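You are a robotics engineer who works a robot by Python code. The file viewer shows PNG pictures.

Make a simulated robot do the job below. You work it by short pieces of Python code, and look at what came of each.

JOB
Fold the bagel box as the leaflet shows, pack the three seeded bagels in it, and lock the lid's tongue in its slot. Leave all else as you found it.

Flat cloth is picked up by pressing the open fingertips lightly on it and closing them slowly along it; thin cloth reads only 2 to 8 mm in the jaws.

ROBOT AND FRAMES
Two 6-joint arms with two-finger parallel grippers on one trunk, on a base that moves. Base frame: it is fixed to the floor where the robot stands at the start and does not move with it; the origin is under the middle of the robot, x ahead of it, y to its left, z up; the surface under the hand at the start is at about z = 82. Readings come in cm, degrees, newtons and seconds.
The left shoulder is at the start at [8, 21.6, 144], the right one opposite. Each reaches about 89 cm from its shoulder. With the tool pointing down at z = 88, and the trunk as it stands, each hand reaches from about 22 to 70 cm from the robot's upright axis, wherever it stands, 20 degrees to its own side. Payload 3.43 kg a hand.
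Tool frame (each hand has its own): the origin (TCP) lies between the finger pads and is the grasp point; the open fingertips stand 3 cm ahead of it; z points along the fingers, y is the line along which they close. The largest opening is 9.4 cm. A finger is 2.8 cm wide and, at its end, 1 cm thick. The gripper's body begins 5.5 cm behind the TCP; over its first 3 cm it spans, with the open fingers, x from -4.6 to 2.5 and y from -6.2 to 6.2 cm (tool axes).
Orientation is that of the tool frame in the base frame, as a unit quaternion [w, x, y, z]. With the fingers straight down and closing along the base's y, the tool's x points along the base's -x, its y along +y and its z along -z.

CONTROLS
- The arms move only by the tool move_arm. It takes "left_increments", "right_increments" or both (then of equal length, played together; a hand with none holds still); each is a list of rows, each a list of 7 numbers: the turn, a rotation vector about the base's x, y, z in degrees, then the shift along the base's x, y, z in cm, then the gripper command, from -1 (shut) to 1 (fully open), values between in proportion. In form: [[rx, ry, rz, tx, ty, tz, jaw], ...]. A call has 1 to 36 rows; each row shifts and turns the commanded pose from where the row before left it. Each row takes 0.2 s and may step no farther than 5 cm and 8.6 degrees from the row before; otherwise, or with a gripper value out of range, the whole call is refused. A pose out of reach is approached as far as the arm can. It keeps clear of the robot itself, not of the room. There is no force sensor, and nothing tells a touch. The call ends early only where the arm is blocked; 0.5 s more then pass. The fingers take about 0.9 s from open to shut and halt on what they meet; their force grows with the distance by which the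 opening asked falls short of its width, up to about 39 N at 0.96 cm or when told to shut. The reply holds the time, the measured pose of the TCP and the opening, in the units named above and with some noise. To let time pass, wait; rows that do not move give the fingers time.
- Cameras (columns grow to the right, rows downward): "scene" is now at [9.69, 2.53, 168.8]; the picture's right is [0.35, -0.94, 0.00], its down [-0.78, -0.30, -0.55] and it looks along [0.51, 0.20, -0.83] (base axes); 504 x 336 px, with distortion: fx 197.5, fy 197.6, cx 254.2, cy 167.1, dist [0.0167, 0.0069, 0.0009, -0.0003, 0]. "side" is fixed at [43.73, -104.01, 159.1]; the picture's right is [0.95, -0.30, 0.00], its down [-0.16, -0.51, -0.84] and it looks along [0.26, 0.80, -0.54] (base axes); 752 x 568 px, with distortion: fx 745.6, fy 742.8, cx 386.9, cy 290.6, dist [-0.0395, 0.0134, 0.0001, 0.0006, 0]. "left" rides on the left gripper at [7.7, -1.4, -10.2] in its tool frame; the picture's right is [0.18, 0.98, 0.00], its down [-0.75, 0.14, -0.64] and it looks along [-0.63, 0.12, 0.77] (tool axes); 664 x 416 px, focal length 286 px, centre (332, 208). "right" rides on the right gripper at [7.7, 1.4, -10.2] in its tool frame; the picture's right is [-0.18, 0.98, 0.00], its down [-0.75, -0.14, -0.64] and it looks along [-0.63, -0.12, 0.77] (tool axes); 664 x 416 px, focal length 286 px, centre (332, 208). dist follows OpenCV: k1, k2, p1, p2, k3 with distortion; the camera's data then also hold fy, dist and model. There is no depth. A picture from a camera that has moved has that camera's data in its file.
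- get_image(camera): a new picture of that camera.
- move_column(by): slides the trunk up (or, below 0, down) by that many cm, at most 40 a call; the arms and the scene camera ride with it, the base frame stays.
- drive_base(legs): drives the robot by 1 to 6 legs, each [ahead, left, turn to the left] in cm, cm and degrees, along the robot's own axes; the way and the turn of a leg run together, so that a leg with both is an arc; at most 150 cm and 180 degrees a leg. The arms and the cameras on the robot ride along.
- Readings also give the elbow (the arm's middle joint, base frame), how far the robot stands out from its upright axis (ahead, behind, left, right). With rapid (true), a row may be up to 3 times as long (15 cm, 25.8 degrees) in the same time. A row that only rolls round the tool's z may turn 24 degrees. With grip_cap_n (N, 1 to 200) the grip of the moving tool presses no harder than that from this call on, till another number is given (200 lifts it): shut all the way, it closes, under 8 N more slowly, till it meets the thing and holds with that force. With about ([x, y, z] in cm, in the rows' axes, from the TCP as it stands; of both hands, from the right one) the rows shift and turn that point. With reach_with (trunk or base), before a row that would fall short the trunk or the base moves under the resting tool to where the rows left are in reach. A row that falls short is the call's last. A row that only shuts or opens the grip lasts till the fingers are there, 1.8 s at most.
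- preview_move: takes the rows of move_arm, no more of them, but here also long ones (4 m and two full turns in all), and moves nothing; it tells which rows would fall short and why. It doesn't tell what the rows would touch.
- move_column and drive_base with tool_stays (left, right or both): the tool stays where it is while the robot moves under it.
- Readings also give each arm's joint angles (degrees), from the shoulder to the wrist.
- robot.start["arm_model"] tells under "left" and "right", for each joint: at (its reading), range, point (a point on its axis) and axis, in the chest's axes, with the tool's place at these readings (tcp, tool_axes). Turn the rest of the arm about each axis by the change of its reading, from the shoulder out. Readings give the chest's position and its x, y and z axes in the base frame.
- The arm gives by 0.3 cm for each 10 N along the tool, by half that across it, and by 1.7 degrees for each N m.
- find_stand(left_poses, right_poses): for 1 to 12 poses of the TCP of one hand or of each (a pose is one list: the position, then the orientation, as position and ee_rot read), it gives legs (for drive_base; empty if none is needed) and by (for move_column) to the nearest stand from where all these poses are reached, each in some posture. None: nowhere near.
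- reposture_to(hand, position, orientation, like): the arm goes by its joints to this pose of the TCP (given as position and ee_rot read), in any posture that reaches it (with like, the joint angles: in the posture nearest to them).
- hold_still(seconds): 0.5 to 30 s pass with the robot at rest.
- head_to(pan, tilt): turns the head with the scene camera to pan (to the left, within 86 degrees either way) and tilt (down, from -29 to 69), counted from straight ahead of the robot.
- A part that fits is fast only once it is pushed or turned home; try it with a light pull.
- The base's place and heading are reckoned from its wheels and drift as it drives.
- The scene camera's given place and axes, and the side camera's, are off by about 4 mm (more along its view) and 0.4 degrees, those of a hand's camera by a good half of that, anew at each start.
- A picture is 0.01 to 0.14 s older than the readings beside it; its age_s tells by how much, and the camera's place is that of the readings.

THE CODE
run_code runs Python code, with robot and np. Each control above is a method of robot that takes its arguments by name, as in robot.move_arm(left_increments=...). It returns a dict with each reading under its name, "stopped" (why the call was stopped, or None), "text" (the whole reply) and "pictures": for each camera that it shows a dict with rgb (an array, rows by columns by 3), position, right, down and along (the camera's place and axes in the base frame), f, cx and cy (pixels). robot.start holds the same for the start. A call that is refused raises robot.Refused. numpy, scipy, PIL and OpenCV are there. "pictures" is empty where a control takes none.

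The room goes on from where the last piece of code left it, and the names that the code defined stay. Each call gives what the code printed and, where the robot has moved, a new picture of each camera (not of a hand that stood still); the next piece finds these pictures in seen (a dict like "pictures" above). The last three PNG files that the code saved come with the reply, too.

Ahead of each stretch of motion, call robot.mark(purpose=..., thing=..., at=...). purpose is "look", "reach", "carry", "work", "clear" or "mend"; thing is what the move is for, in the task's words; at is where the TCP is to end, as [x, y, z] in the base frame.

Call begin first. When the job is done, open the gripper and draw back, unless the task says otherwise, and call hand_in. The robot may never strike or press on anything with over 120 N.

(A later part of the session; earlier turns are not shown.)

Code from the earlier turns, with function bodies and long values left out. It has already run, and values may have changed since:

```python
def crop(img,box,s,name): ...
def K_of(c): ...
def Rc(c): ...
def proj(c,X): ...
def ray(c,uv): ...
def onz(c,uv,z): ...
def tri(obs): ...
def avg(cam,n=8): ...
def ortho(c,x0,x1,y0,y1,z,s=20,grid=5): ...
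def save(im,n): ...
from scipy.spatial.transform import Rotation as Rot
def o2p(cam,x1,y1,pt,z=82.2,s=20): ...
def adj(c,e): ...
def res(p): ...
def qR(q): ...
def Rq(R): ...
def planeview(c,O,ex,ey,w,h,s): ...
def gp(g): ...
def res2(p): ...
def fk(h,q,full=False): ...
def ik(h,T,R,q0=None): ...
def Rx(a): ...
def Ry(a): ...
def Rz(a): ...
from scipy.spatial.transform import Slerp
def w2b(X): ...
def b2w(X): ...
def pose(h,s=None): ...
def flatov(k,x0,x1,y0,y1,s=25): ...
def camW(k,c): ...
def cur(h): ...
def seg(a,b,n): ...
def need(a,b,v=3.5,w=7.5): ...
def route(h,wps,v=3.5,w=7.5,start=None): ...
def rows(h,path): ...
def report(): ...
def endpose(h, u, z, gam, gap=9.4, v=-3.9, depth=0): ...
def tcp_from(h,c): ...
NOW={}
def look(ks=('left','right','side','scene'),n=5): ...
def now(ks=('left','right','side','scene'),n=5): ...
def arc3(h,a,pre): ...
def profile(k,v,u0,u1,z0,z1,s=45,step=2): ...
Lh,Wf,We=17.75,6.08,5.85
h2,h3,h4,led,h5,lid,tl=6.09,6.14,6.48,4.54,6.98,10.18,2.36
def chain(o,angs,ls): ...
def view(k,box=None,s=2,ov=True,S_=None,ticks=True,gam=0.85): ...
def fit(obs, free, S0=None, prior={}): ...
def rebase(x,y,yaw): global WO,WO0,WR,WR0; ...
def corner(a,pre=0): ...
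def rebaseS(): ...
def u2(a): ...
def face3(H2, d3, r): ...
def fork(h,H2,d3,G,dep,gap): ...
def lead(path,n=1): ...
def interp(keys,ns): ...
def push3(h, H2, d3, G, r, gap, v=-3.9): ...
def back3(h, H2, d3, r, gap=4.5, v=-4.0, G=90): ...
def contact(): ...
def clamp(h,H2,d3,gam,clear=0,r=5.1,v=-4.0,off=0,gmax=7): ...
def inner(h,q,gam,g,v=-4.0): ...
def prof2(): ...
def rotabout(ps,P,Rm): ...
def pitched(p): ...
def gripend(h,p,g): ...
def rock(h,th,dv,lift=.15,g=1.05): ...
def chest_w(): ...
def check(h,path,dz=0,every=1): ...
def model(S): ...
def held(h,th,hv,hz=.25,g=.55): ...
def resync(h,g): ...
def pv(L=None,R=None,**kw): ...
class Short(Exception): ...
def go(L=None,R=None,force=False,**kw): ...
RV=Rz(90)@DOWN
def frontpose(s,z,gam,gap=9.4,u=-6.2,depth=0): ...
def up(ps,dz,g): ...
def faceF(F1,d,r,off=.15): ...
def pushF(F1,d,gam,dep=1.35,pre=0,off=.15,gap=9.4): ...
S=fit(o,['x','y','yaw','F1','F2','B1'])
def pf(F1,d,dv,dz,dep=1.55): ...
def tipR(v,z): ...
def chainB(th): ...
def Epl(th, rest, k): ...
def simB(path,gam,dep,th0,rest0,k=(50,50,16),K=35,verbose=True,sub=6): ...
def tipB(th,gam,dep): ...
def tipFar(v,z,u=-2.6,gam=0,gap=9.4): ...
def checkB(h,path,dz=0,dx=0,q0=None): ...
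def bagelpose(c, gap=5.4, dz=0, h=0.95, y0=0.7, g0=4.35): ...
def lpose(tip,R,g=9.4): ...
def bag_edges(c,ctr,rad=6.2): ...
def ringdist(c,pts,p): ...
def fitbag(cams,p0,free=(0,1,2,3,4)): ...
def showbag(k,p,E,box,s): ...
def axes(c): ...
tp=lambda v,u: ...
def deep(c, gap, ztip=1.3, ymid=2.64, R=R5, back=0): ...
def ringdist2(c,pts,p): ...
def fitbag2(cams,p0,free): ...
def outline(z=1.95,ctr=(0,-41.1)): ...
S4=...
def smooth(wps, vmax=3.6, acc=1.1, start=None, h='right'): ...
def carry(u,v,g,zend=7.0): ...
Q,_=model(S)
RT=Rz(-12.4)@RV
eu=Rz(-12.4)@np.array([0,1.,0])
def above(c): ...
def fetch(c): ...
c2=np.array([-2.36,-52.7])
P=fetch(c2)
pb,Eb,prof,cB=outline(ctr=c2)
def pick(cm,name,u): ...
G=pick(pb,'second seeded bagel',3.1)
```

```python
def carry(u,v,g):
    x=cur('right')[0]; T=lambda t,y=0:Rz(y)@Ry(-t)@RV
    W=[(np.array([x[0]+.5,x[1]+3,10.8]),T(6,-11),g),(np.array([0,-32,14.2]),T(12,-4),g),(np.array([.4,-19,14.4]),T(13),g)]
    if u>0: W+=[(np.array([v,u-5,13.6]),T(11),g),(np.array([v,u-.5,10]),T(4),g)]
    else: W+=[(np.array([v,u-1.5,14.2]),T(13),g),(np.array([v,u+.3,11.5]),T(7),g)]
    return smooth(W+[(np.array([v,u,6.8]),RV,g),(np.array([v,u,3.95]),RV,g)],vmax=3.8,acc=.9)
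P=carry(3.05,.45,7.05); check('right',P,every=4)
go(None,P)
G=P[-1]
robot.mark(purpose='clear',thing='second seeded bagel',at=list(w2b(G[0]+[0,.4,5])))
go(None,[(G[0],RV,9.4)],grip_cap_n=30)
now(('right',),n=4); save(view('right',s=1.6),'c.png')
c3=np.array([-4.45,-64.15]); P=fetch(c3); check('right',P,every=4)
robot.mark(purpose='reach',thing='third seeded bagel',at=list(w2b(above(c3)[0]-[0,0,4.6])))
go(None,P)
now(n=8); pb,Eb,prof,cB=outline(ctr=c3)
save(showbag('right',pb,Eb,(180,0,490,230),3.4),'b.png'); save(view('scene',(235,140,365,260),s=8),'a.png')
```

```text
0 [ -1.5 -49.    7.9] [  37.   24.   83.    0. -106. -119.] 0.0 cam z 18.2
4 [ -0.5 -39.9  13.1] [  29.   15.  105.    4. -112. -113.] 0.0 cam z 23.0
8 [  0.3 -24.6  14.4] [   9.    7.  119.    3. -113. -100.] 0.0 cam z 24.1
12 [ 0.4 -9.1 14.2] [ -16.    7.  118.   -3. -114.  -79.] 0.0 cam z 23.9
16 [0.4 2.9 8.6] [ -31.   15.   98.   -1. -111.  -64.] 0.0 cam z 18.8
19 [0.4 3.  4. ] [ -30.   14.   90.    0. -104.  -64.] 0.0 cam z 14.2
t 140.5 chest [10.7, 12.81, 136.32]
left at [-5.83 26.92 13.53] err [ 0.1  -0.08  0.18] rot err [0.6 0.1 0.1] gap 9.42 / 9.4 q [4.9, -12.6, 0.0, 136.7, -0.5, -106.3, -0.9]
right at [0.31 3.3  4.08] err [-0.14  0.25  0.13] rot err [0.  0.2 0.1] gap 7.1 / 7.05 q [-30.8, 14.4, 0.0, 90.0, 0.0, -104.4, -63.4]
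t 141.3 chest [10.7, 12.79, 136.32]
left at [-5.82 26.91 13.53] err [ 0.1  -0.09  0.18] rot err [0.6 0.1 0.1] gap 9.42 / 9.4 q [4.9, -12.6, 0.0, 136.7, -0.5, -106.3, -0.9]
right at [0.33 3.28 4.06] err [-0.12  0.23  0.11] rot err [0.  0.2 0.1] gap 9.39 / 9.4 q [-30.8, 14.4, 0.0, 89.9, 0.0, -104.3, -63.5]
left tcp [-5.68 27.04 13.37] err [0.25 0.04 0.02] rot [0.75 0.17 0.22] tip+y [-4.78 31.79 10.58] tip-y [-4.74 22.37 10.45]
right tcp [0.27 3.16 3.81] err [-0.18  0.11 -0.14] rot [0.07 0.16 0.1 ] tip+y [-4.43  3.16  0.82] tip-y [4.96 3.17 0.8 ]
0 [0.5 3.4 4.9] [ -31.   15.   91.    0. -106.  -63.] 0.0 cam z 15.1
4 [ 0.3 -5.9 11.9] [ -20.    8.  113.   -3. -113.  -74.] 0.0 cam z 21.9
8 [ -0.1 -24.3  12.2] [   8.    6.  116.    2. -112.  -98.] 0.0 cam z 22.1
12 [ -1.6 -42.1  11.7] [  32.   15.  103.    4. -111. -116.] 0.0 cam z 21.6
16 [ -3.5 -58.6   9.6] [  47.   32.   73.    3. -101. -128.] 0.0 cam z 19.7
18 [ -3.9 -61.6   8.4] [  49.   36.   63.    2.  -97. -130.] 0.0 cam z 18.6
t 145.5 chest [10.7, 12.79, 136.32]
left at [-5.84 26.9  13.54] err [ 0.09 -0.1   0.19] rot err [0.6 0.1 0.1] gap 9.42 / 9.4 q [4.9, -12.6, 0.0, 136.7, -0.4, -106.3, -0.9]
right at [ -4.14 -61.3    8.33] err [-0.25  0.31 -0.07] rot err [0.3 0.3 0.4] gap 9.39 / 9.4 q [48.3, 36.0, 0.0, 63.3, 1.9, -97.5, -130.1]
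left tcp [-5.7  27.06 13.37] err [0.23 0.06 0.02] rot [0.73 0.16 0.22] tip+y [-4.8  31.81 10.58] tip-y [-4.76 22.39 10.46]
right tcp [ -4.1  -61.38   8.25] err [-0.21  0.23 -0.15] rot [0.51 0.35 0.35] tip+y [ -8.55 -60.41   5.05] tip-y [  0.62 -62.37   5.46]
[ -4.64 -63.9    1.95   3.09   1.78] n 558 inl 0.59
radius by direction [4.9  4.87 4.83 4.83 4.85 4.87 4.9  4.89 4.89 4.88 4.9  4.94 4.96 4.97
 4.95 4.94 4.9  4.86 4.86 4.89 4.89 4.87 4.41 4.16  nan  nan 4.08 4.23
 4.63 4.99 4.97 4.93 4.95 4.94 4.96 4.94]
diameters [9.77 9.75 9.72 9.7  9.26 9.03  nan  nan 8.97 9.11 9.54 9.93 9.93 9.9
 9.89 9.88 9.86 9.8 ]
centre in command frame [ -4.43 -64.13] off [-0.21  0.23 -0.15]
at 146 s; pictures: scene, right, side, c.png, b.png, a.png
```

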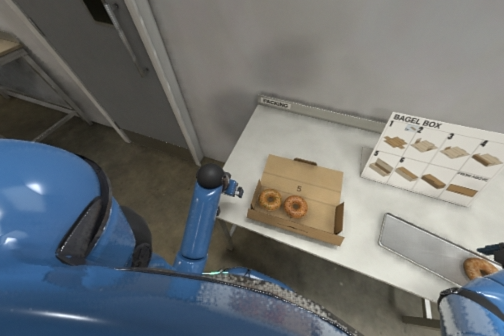

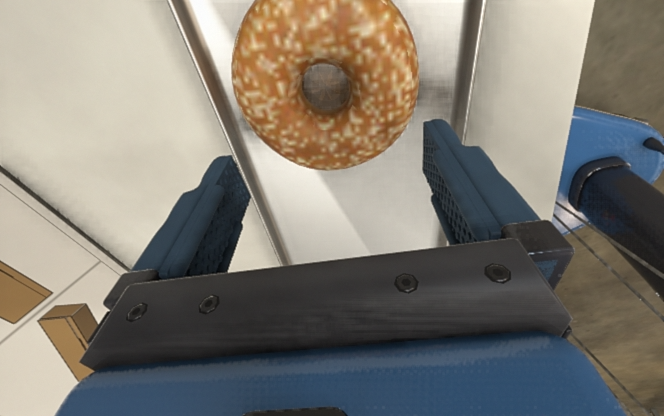

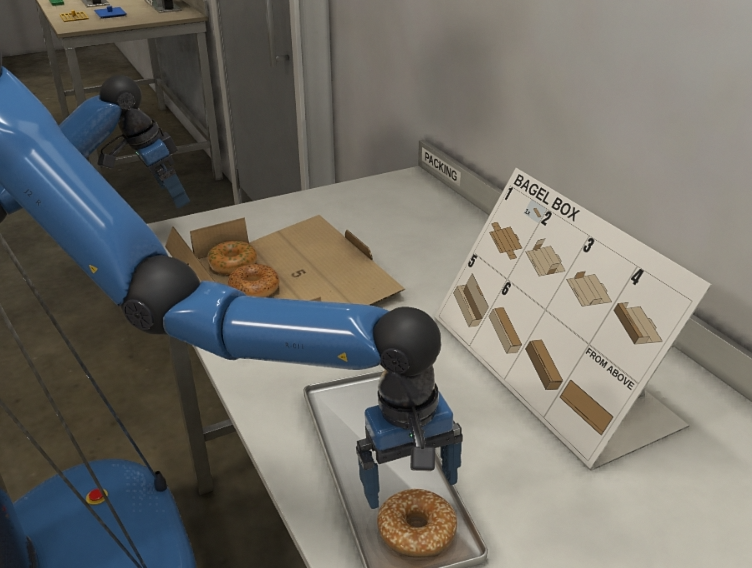

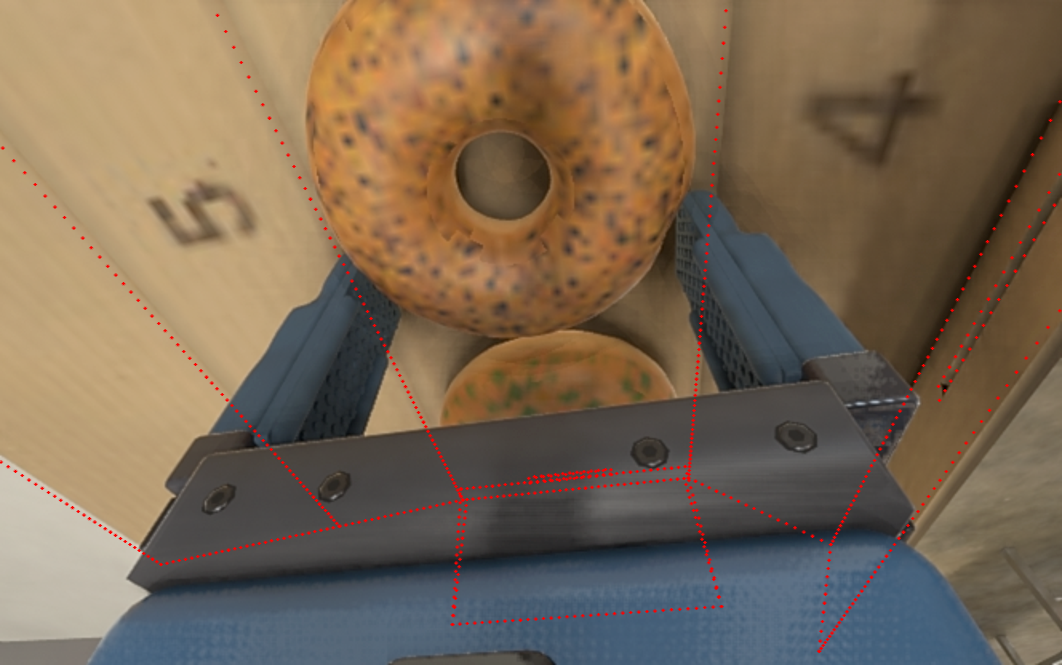

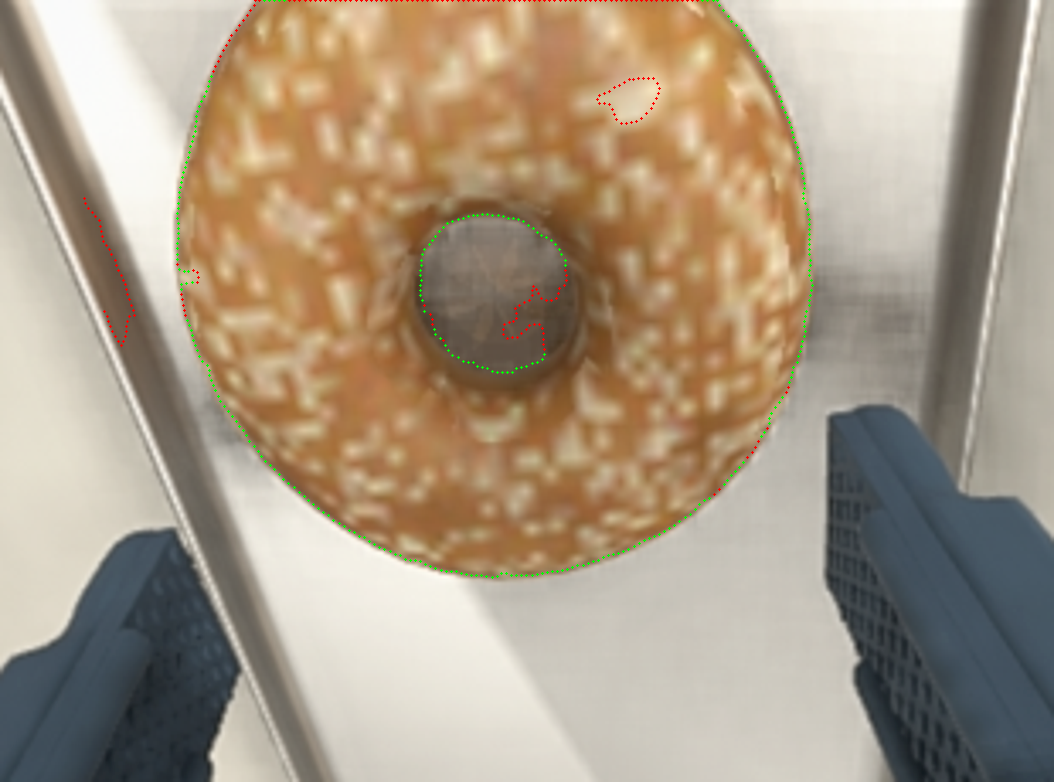

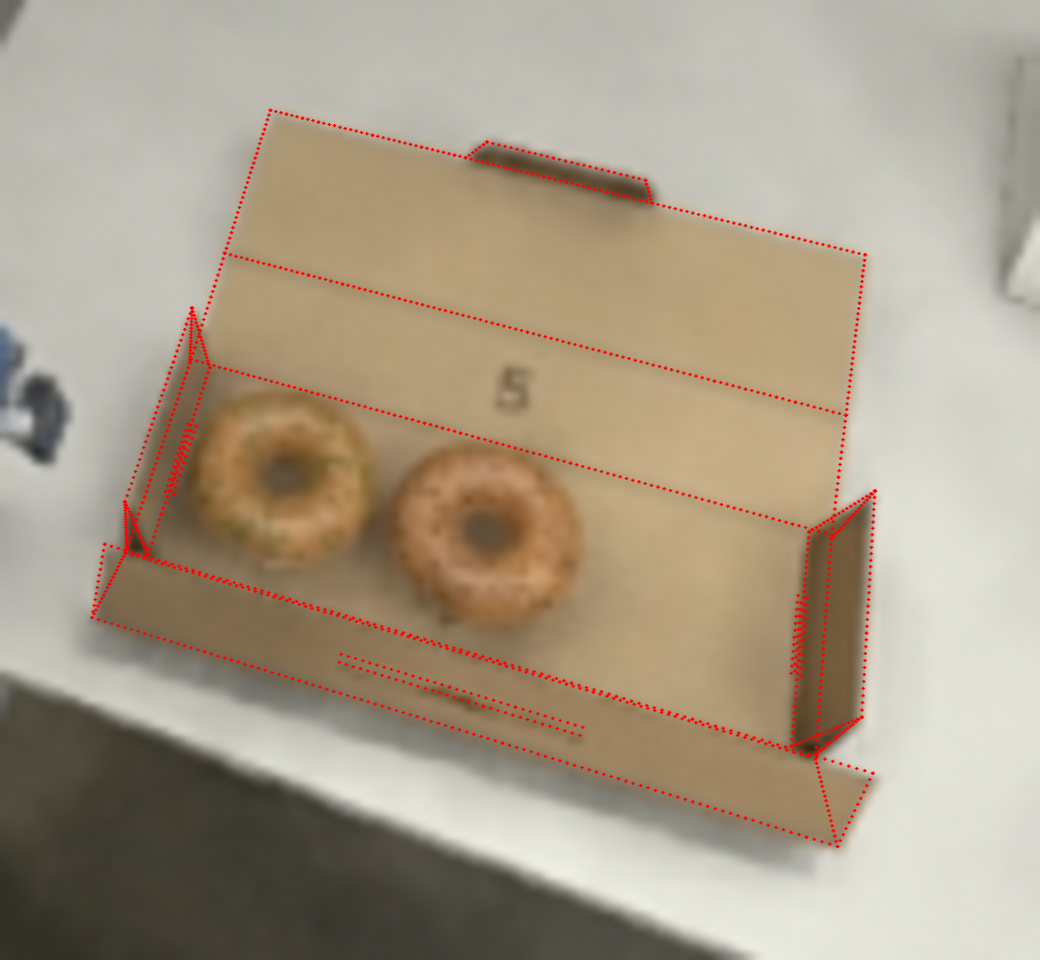

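```python
cm=pb[:2]+.15*eu+np.array([.1,0,0])[:3] if False else np.r_[pb[:2],0]+.16*eu+[.1,0,0]
G=pick(cm,'third seeded bagel',-7.8)
now(n=8); save(view('right',(152,0,482,270),s=3,ov=False),'c.png'); save(view('side',(345,430,495,568),s=6.5,ov=False),'a.png')
pb2,Eb2=fitbag2(['right'],[pb[0],pb[1],4.0,3.12,1.8,0,20],(0,1,2,5,6))
```

```text
t 146.8 chest [10.72, 12.79, 136.32]
left at [-5.81 26.91 13.53] err [ 0.11 -0.09  0.18] rot err [0.6 0.1 0.1] gap 9.42 / 9.4 q [4.9, -12.6, 0.0, 136.7, -0.5, -106.3, -0.9]
right at [ -3.94 -60.77   3.86] err [-0.15  0.22  0.1 ] rot err [0.3 0.3 0. ] gap 9.39 / 9.4 q [47.1, 37.1, 0.0, 53.4, -0.1, -90.8, -128.8]
t 148.9 chest [10.71, 12.78, 136.32]
left at [-5.83 26.9  13.54] err [ 0.1  -0.1   0.19] rot err [0.6 0.1 0.1] gap 9.42 / 9.4 q [4.9, -12.6, 0.0, 136.7, -0.5, -106.3, -0.9]
right at [ -3.72 -60.8    3.88] err [0.07 0.19 0.12] rot err [ 0.1  0.3 -0.2] gap 6.96 / 7.05 q [47.1, 37.4, 0.0, 52.9, -0.2, -90.7, -128.7]
t 150.5 chest [10.71, 12.77, 136.32]
left at [-5.83 26.9  13.54] err [ 0.1  -0.1   0.19] rot err [0.6 0.1 0.1] gap 9.42 / 9.4 q [4.9, -12.6, 0.0, 136.7, -0.5, -106.3, -0.9]
right at [ -3.94 -60.78   7.34] err [-0.15  0.21 -0.02] rot err [ 0.2  0.3 -0.2] gap 6.9 / 7.05 q [47.2, 36.9, 0.0, 60.3, -0.1, -97.6, -128.8]
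left tcp [-5.68 27.04 13.37] err [0.24 0.04 0.02] rot [0.74 0.17 0.22] tip+y [-4.78 31.8  10.58] tip-y [-4.75 22.38 10.46]
right tcp [ -4.03 -60.85   7.24] err [-0.24  0.14 -0.12] rot [ 0.49  0.37 -0.25] tip+y [ -7.41 -60.07   4.27] tip-y [ -0.68 -61.58   4.21]
[ -4.41 -63.59   3.58   3.12   1.8    3.81  22.56] n 744 inl 0.36
at 151 s; pictures: scene, right, side, c.png, a.png
```

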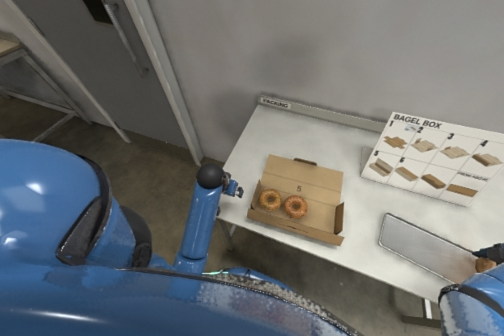

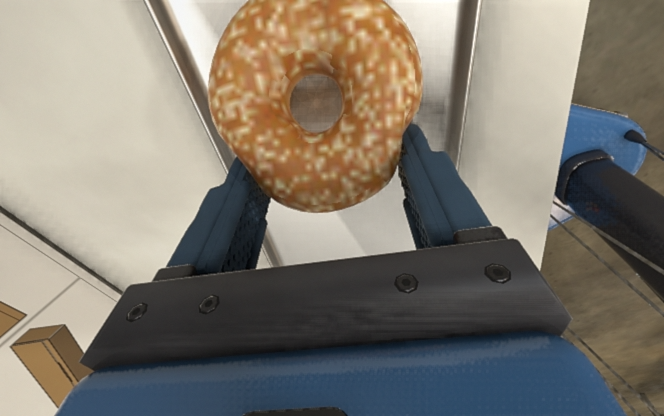

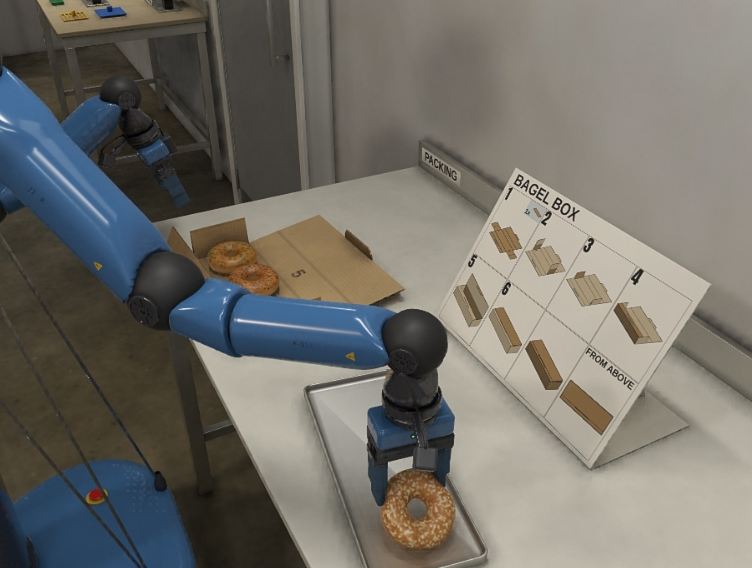

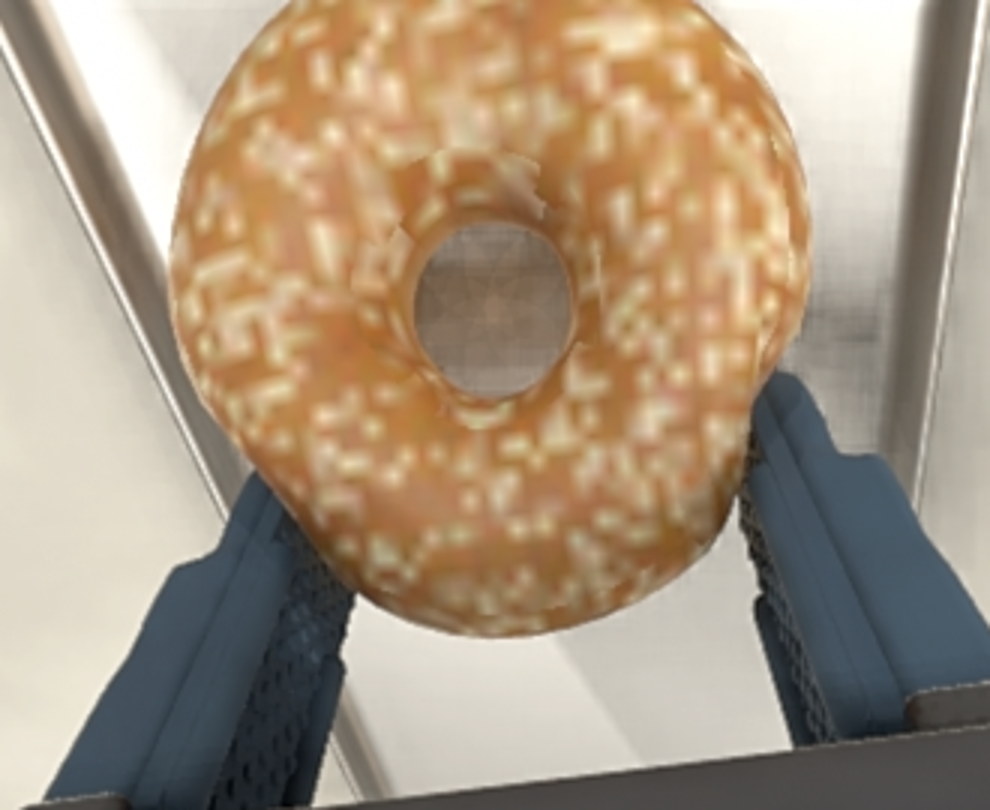

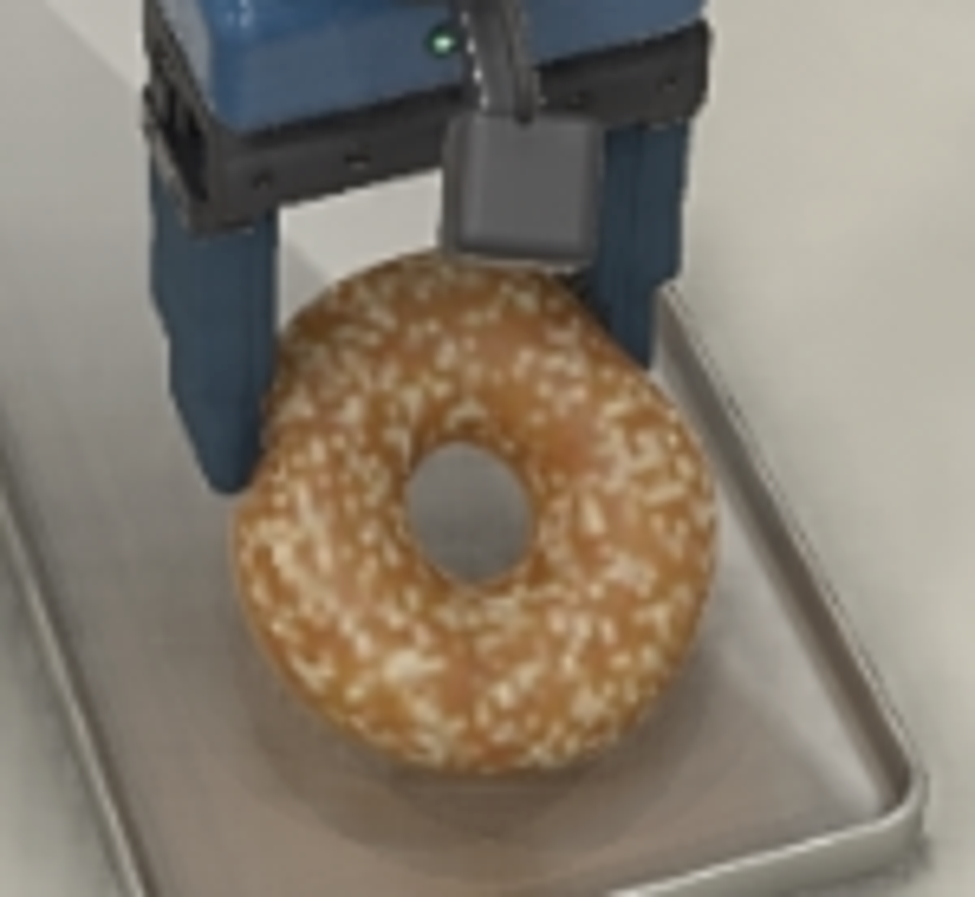

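```python
x=cur('right')[0]; T=lambda t,y=0:Rz(y)@Ry(-t)@RV
go(None,[(x+[0,0,.3],RT,6.6),(x+[.1,.3,1.2],RT,6.6),(x+[.3,1.2,2.8],T(2,-12),6.6),(x+[.5,2.4,4.2],T(4,-12),6.6)],grip_cap_n=5)
now(n=8); save(view('right',(152,0,482,270),s=3,ov=False),'c.png'); save(view('side',(335,400,485,560),s=6,ov=False),'a.png')
x=NOW['right'][0]
pb2,Eb2=fitbag2(['right'],[x[0]-.5,x[1]-2.8,x[2]-3.5,3.12,1.8,0,25],(0,1,2,5,6)); print('lowest below tcp',x[2]-(pb2[2]-3.12*np.sin(np.radians(pb2[6]))-1.8))
```

```text
t 152.0 chest [10.7, 12.8, 136.32]
left at [-5.83 26.91 13.53] err [ 0.09 -0.09  0.18] rot err [0.6 0.1 0.1] gap 9.42 / 9.4 q [4.9, -12.6, 0.0, 136.7, -0.5, -106.3, -0.9]
right at [ -3.42 -58.4   11.62] err [-0.13  0.18  0.06] rot err [ 0.1 -0.1  0.1] gap 6.63 / 6.6 q [46.2, 32.4, 0.0, 75.5, 2.6, -104.8, -127.7]
left tcp [-5.7  26.96 13.43] err [ 0.22 -0.04  0.08] rot [0.78 0.21 0.24] tip+y [-4.81 31.71 10.64] tip-y [-4.77 22.29 10.51]
right tcp [ -3.58 -58.44  11.4 ] err [-0.29  0.14 -0.16] rot [0.2  0.08 0.12] tip+y [ -6.61 -57.8    8.19] tip-y [ -0.14 -59.16   8.63]
[ -3.52 -60.7    7.86   3.12   1.8    8.91  -6.06] n 684 inl 0.32
lowest below tcp 5.018277773525763
at 152 s; pictures: scene, right, side, c.png, a.png
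```

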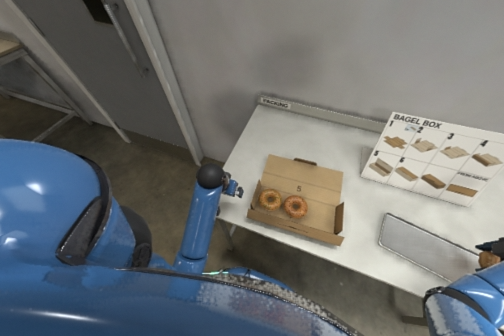

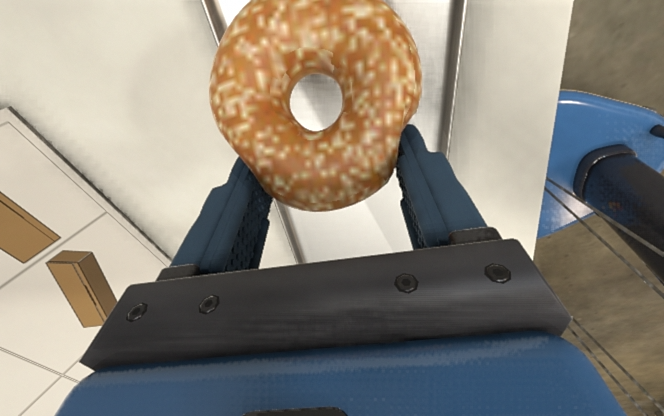

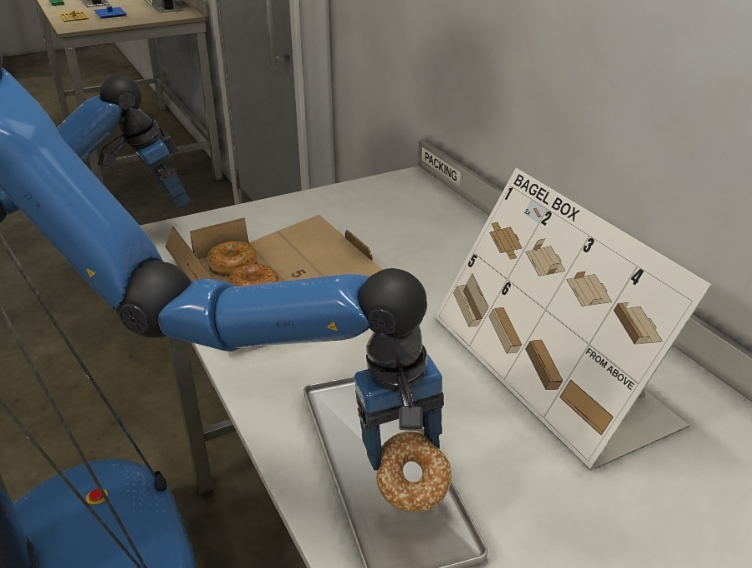

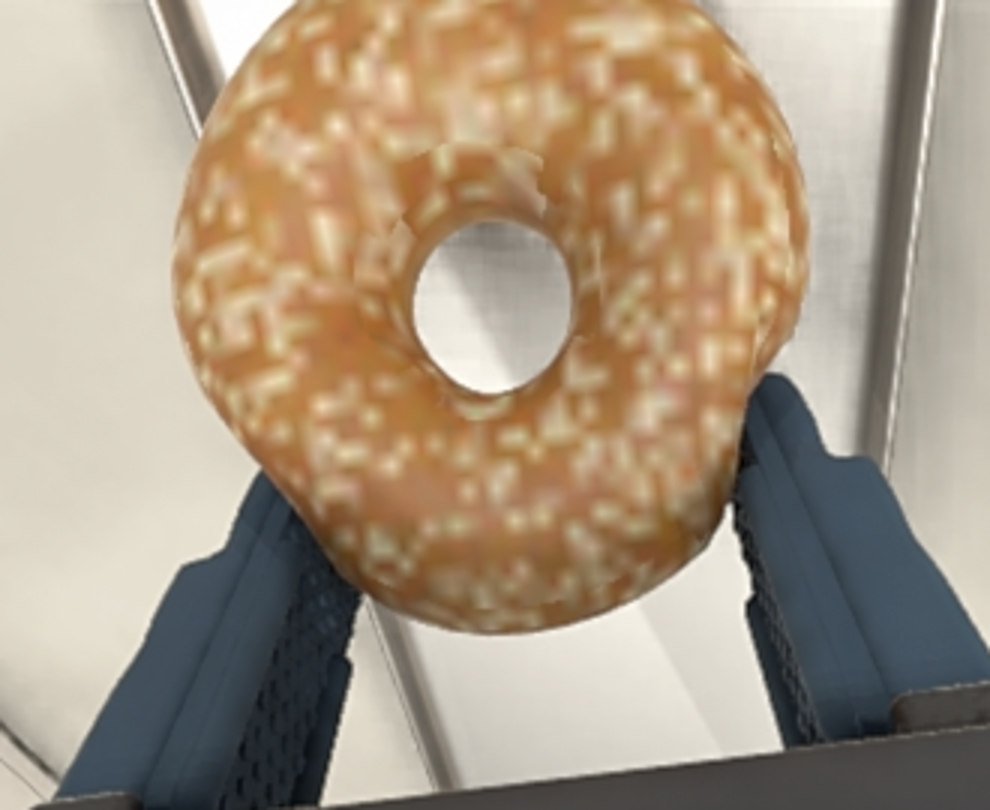

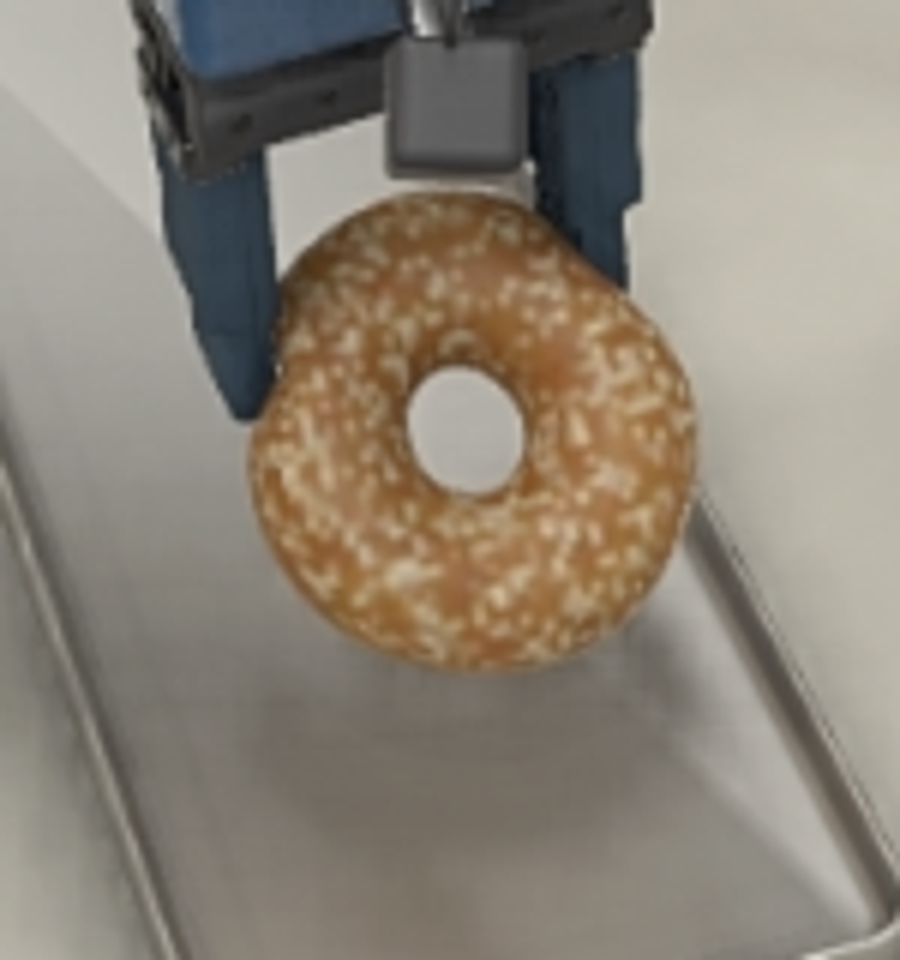

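```python
u,v,g=-7.8,.35,6.6; x=cur('right')[0]
P=smooth([(np.array([-1.8,-48,14.2]),T(10,-9),g),(np.array([0,-32,15.2]),T(15,-4),g),(np.array([.3,-19,15.3]),T(15),g),(np.array([v,u-1.4,15]),T(15),g),(np.array([v,u+.35,12]),T(8),g),(np.array([v,u+.1,7.6]),T(1),g)],vmax=3.8,acc=.9)
check('right',P,every=4)
go(None,P)
now(n=8); save(view('right',s=1.6),'c.png'); save(view('side',(200,230,360,360),s=6),'a.png'); save(view('scene',(235,140,365,260),s=8),'b.png')
```

```text
0 [ -3.2 -58.   11.7] [  46.   32.   76.    3. -105. -127.] 0.0 cam z 21.9
4 [ -1.8 -48.   14.2] [  38.   21.   99.    6. -111. -121.] 0.0 cam z 24.1
8 [ -0.1 -33.8  15.2] [  22.   10.  116.    6. -112. -109.] 0.0 cam z 24.8
12 [  0.3 -19.5  15.3] [   1.    5.  123.    1. -113.  -94.] 0.0 cam z 24.9
16 [ 0.4 -7.5 11.9] [ -18.    8.  113.   -2. -113.  -77.] 0.0 cam z 21.9
19 [ 0.4 -7.7  7.6] [ -17.    9.  104.   -0. -112.  -77.] 0.0 cam z 17.8
t 156.5 chest [10.71, 12.81, 136.32]
left at [-5.82 26.92 13.53] err [ 0.11 -0.08  0.18] rot err [0.6 0.1 0.1] gap 9.42 / 9.4 q [4.9, -12.6, 0.0, 136.7, -0.5, -106.3, -0.9]
right at [ 0.29 -7.42  7.53] err [-0.06  0.28 -0.07] rot err [ 0.1  0.1 -0.1] gap 6.63 / 6.6 q [-17.2, 9.1, 0.0, 103.6, -0.1, -111.8, -77.0]
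left tcp [-5.72 26.99 13.43] err [ 0.21 -0.01  0.08] rot [0.76 0.21 0.25] tip+y [-4.82 31.74 10.64] tip-y [-4.78 22.32 10.51]
right tcp [ 0.13 -7.64  7.4 ] err [-0.22  0.06 -0.2 ] rot [ 0.25  0.13 -0.  ] tip+y [-3.14 -7.63  4.35] tip-y [ 3.49 -7.63  4.45]
at 157 s; pictures: scene, right, side, c.png, a.png, b.png
```

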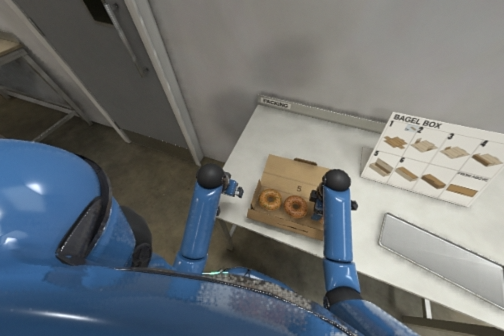

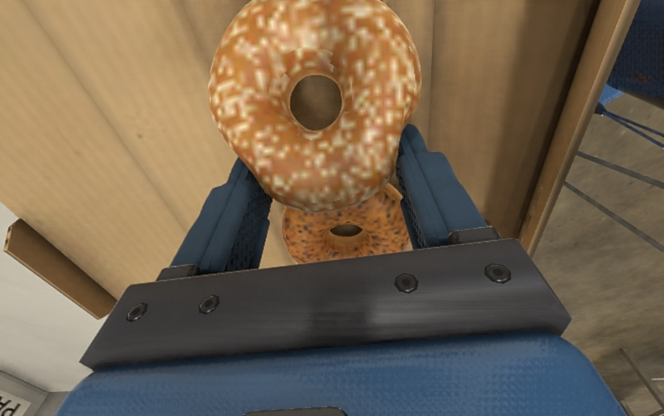

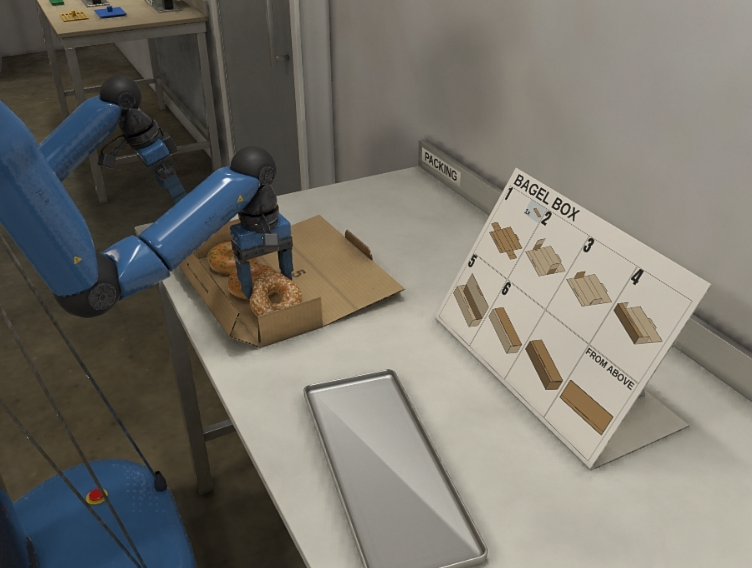

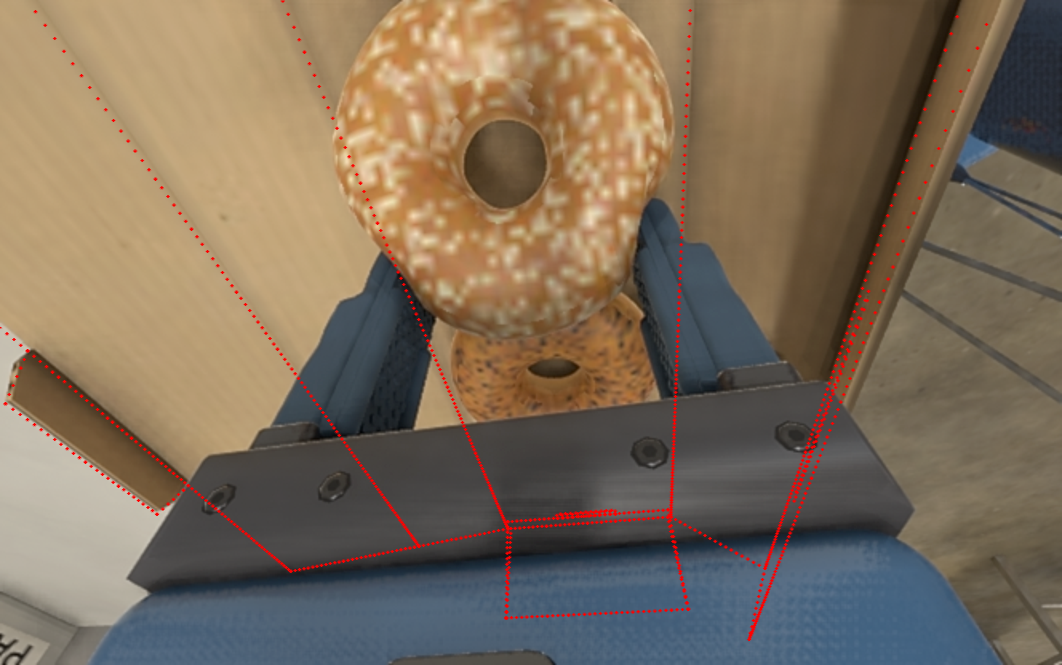

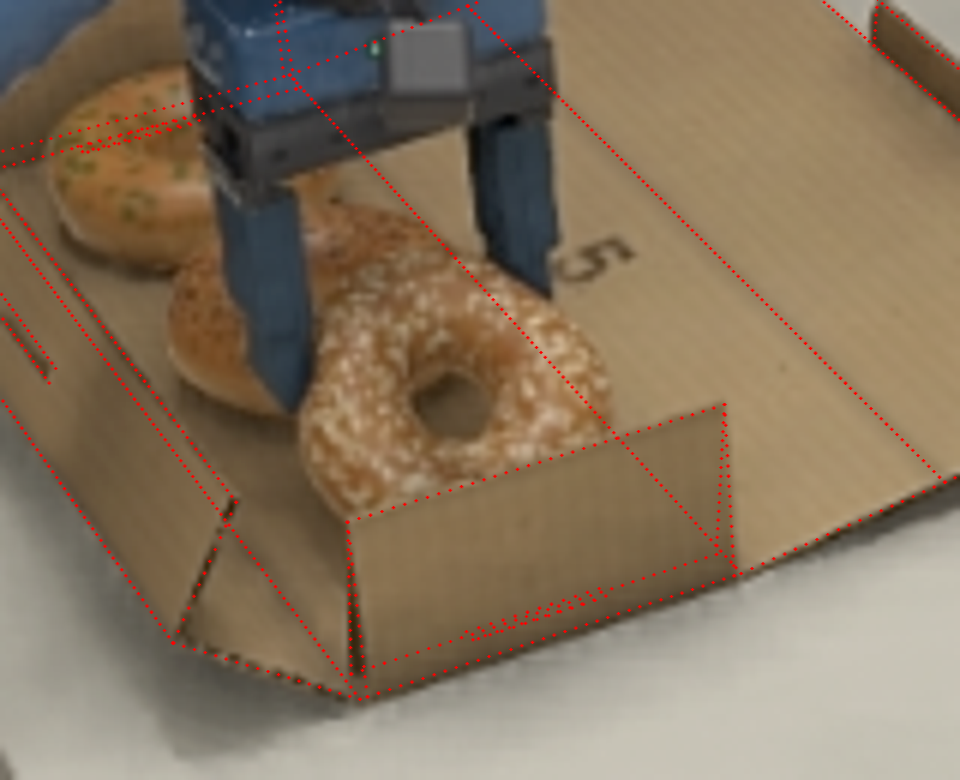

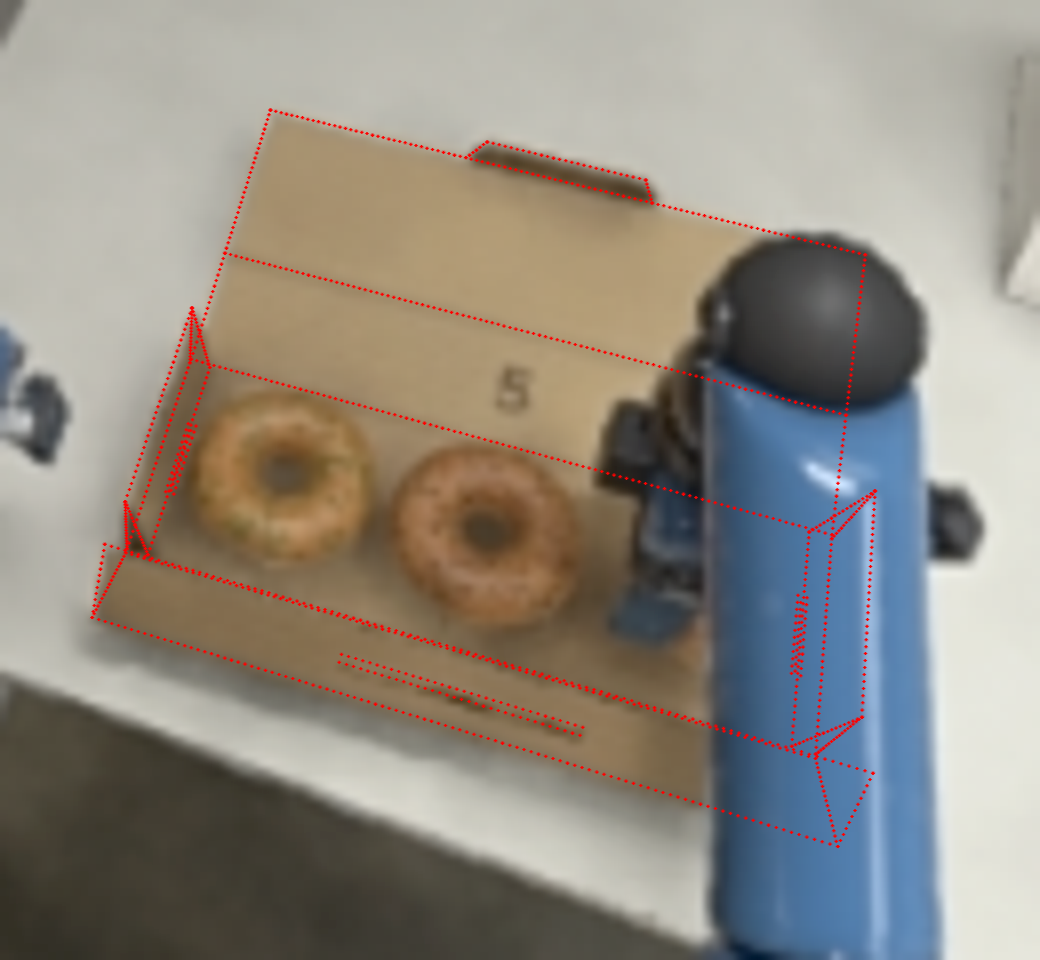

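```python
G=(np.array([.4,-7.8,3.95]),RV,6.6)
robot.mark(purpose='carry',thing='third seeded bagel',at=list(w2b(G[0])))
go(None,[up(G,2.4,6.6),up(G,.9,6.6),G])
robot.mark(purpose='clear',thing='third seeded bagel',at=list(w2b(G[0]+[0,.4,5])))
go(None,[(G[0],RV,9.4)],grip_cap_n=200)
rebaseS(); print(S)
tL=30; RL=pitched(tL); uL=11.2
def leftpose(F1,F2=83,r0=1.1,comp=0,dv=0,off=0):
    d=F1+F2; H=np.array([Wf,.1])+(h4-comp)*u2(F1)
    e=min(d,180-tL)                     # direction from the crease to the fingertips' far edge
    q=H+r0*u2(e)+(.12+off)*u2(e-90)
    far=np.array([-q[0]+dv,uL,q[1]]); return (far-RL@[-1.35,0,3],RL,9.4)
x=cur('right')[0]
Rp=smooth([(x+[0,.4,1.6],RV,9.4),(x+[.3,.4,4.4],Ry(-2)@RV,9.4),(np.array([7,-8,9.6]),Ry(-2)@RV,9.4),(np.array([16,-8.6,9.0]),RV,9.4),tipFar(23.9,4.4,-8.7,1.5),tipFar(23.9,1.5,-8.7,2.5)],vmax=4.2,acc=1.3)
L0=leftpose(37.5,off=1.0)
Lp=smooth([(np.array([-11.5,21,14]),pitched(24),9.4),(L0[0]+[-1.0,1.5,2.2],pitched(29),9.4),L0],vmax=3.6,acc=1.2,h='left')
check('right',Rp,every=3); check('left',Lp,every=3)
checkB('left',[leftpose(f) for f in (38,60,80,91)])
robot.mark(purpose='reach',thing='front wall and lid of the bagel box',at=list(w2b(Rp[-1][0])))
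print(pv([cur('left')]*3+Lp,Rp))
```

```text
t 157.9 chest [10.7, 12.8, 136.32]
left at [-5.83 26.92 13.53] err [ 0.1  -0.08  0.18] rot err [0.6 0.1 0.1] gap 9.42 / 9.4 q [4.9, -12.6, 0.0, 136.7, -0.5, -106.3, -0.9]
right at [ 0.25 -7.49  3.78] err [-0.15  0.31 -0.17] rot err [-0.2  0.   0.1] gap 6.62 / 6.6 q [-17.1, 8.5, 0.0, 97.5, -0.1, -106.1, -77.2]
t 158.7 chest [10.7, 12.8, 136.32]
left at [-5.82 26.91 13.53] err [ 0.1  -0.09  0.18] rot err [0.6 0.1 0.1] gap 9.42 / 9.4 q [4.9, -12.6, 0.0, 136.7, -0.5, -106.3, -0.9]
right at [ 0.23 -7.51  3.83] err [-0.17  0.29 -0.12] rot err [0.1 0.1 0.2] gap 9.41 / 9.4 q [-16.9, 8.5, 0.0, 97.7, 0.2, -106.2, -77.3]
{'x': 0, 'y': 0, 'yaw': 0, 'z': 0, 'L2': 90, 'L3': 169, 'R2': 90, 'R3': 169, 'F1': np.float64(37.34275726237552), 'F2': np.float64(83.03082588925739), 'B1': np.float64(7.170654436566808), 'B2': 0, 'B3': 90, 'pit': 0}
0 [ 0.  -7.7  4.7] [ -17.    9.   99.    0. -108.  -77.] 0.0 cam z 15.0
3 [ 5.2 -7.9  9.5] [ -15.   17.   96.   -0. -111.  -78.] 0.0 cam z 19.7
6 [16.6 -8.6  8.9] [ -12.   37.   63.    0. -100.  -82.] 0.0 cam z 19.2
9 [19.3 -8.7  4.7] [-12.  47.  36.   0. -86. -82.] 0.0 cam z 15.0
0 [-7.2 26.2 13.5] [   4.  -14.  138.   -0. -105.    0.] 0.0 cam z 20.8
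3 [-12.   20.1  13.9] [-16. -25. 145.  -8. -96.  17.] 0.0 cam z 20.1
6 [-15.3  12.5   9.5] [-46. -28. 137. -22. -89.  46.] 0.0 cam z 14.7
8 [-14.3  11.2   7.5] [-47. -26. 131. -23. -86.  48.] 0.0 cam z 12.5
   left [-13.4  11.2   7. ] [-45. -25. 130. -22. -85.  47.] 0.0
   left [-11.2  11.2   8.4] [-40. -22. 131. -20. -87.  41.] 0.0
   left [-9.  11.2  9.1] [-37. -19. 130. -19. -87.  37.] 0.0
   left [-7.7 11.2  9.2] [-35. -17. 128. -18. -87.  35.] 0.0
every row is in reach
at 159 s; pictures: scene, right, side
```

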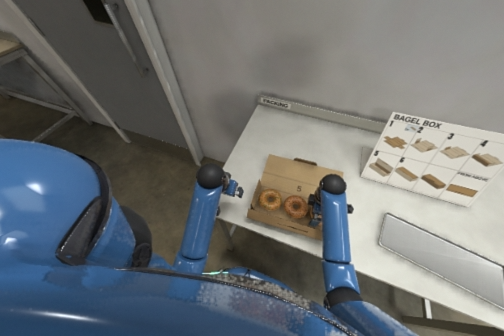

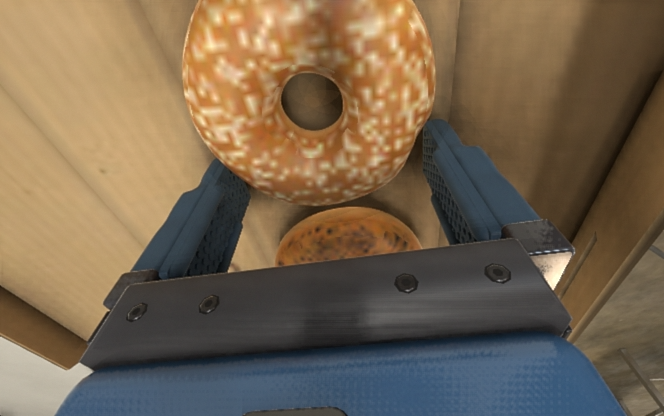

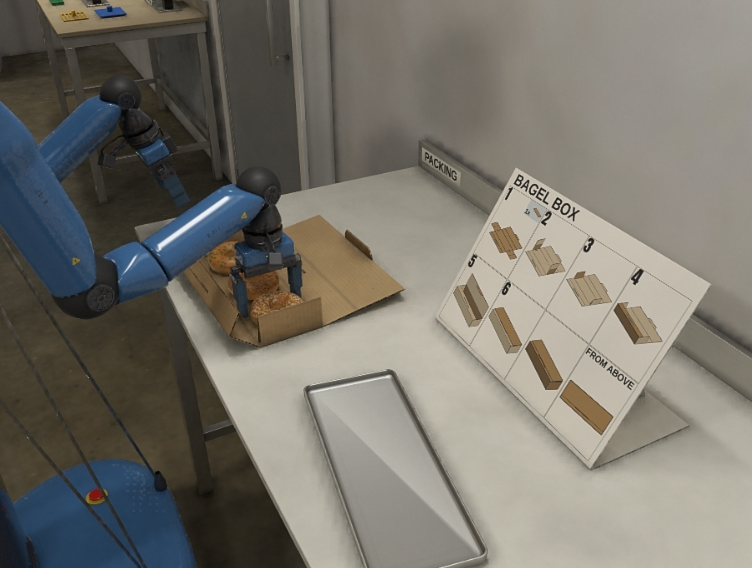

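```python
go([cur('left')]*3+Lp,Rp)
now(n=8); save(view('right',s=1.6),'c.png'); save(view('left',s=1.6),'b.png'); save(view('side',(135,180,425,365),s=3.6),'a.png')
```

```text
t 161.9 chest [10.72, 12.8, 136.32]
left at [-14.18  10.92   7.59] err [ 0.12 -0.28  0.11] rot err [ 0.6 -0.   0.3] gap 9.42 / 9.4 q [-47.4, -24.8, 0.0, 131.1, -23.3, -87.2, 48.4]
right at [19.31 -8.58  4.72] err [-0.03  0.12  0.02] rot err [0.  0.  0.3] gap 9.41 / 9.4 q [-11.8, 47.5, 0.0, 35.6, 0.4, -85.6, -82.2]
left tcp [-14.04  10.83   7.52] err [ 0.26 -0.37  0.03] rot [0.68 0.1  0.29] tip+y [-12.57  15.58   4.97] tip-y [-12.52   6.16   4.86]
right tcp [19.19 -8.6   4.54] err [-0.15  0.1  -0.16] rot [0.18 0.02 0.2 ] tip+y [14.35 -8.61  1.75] tip-y [23.75 -8.57  1.34]
at 162 s; pictures: scene, right, left, side, c.png, b.png, a.png
```

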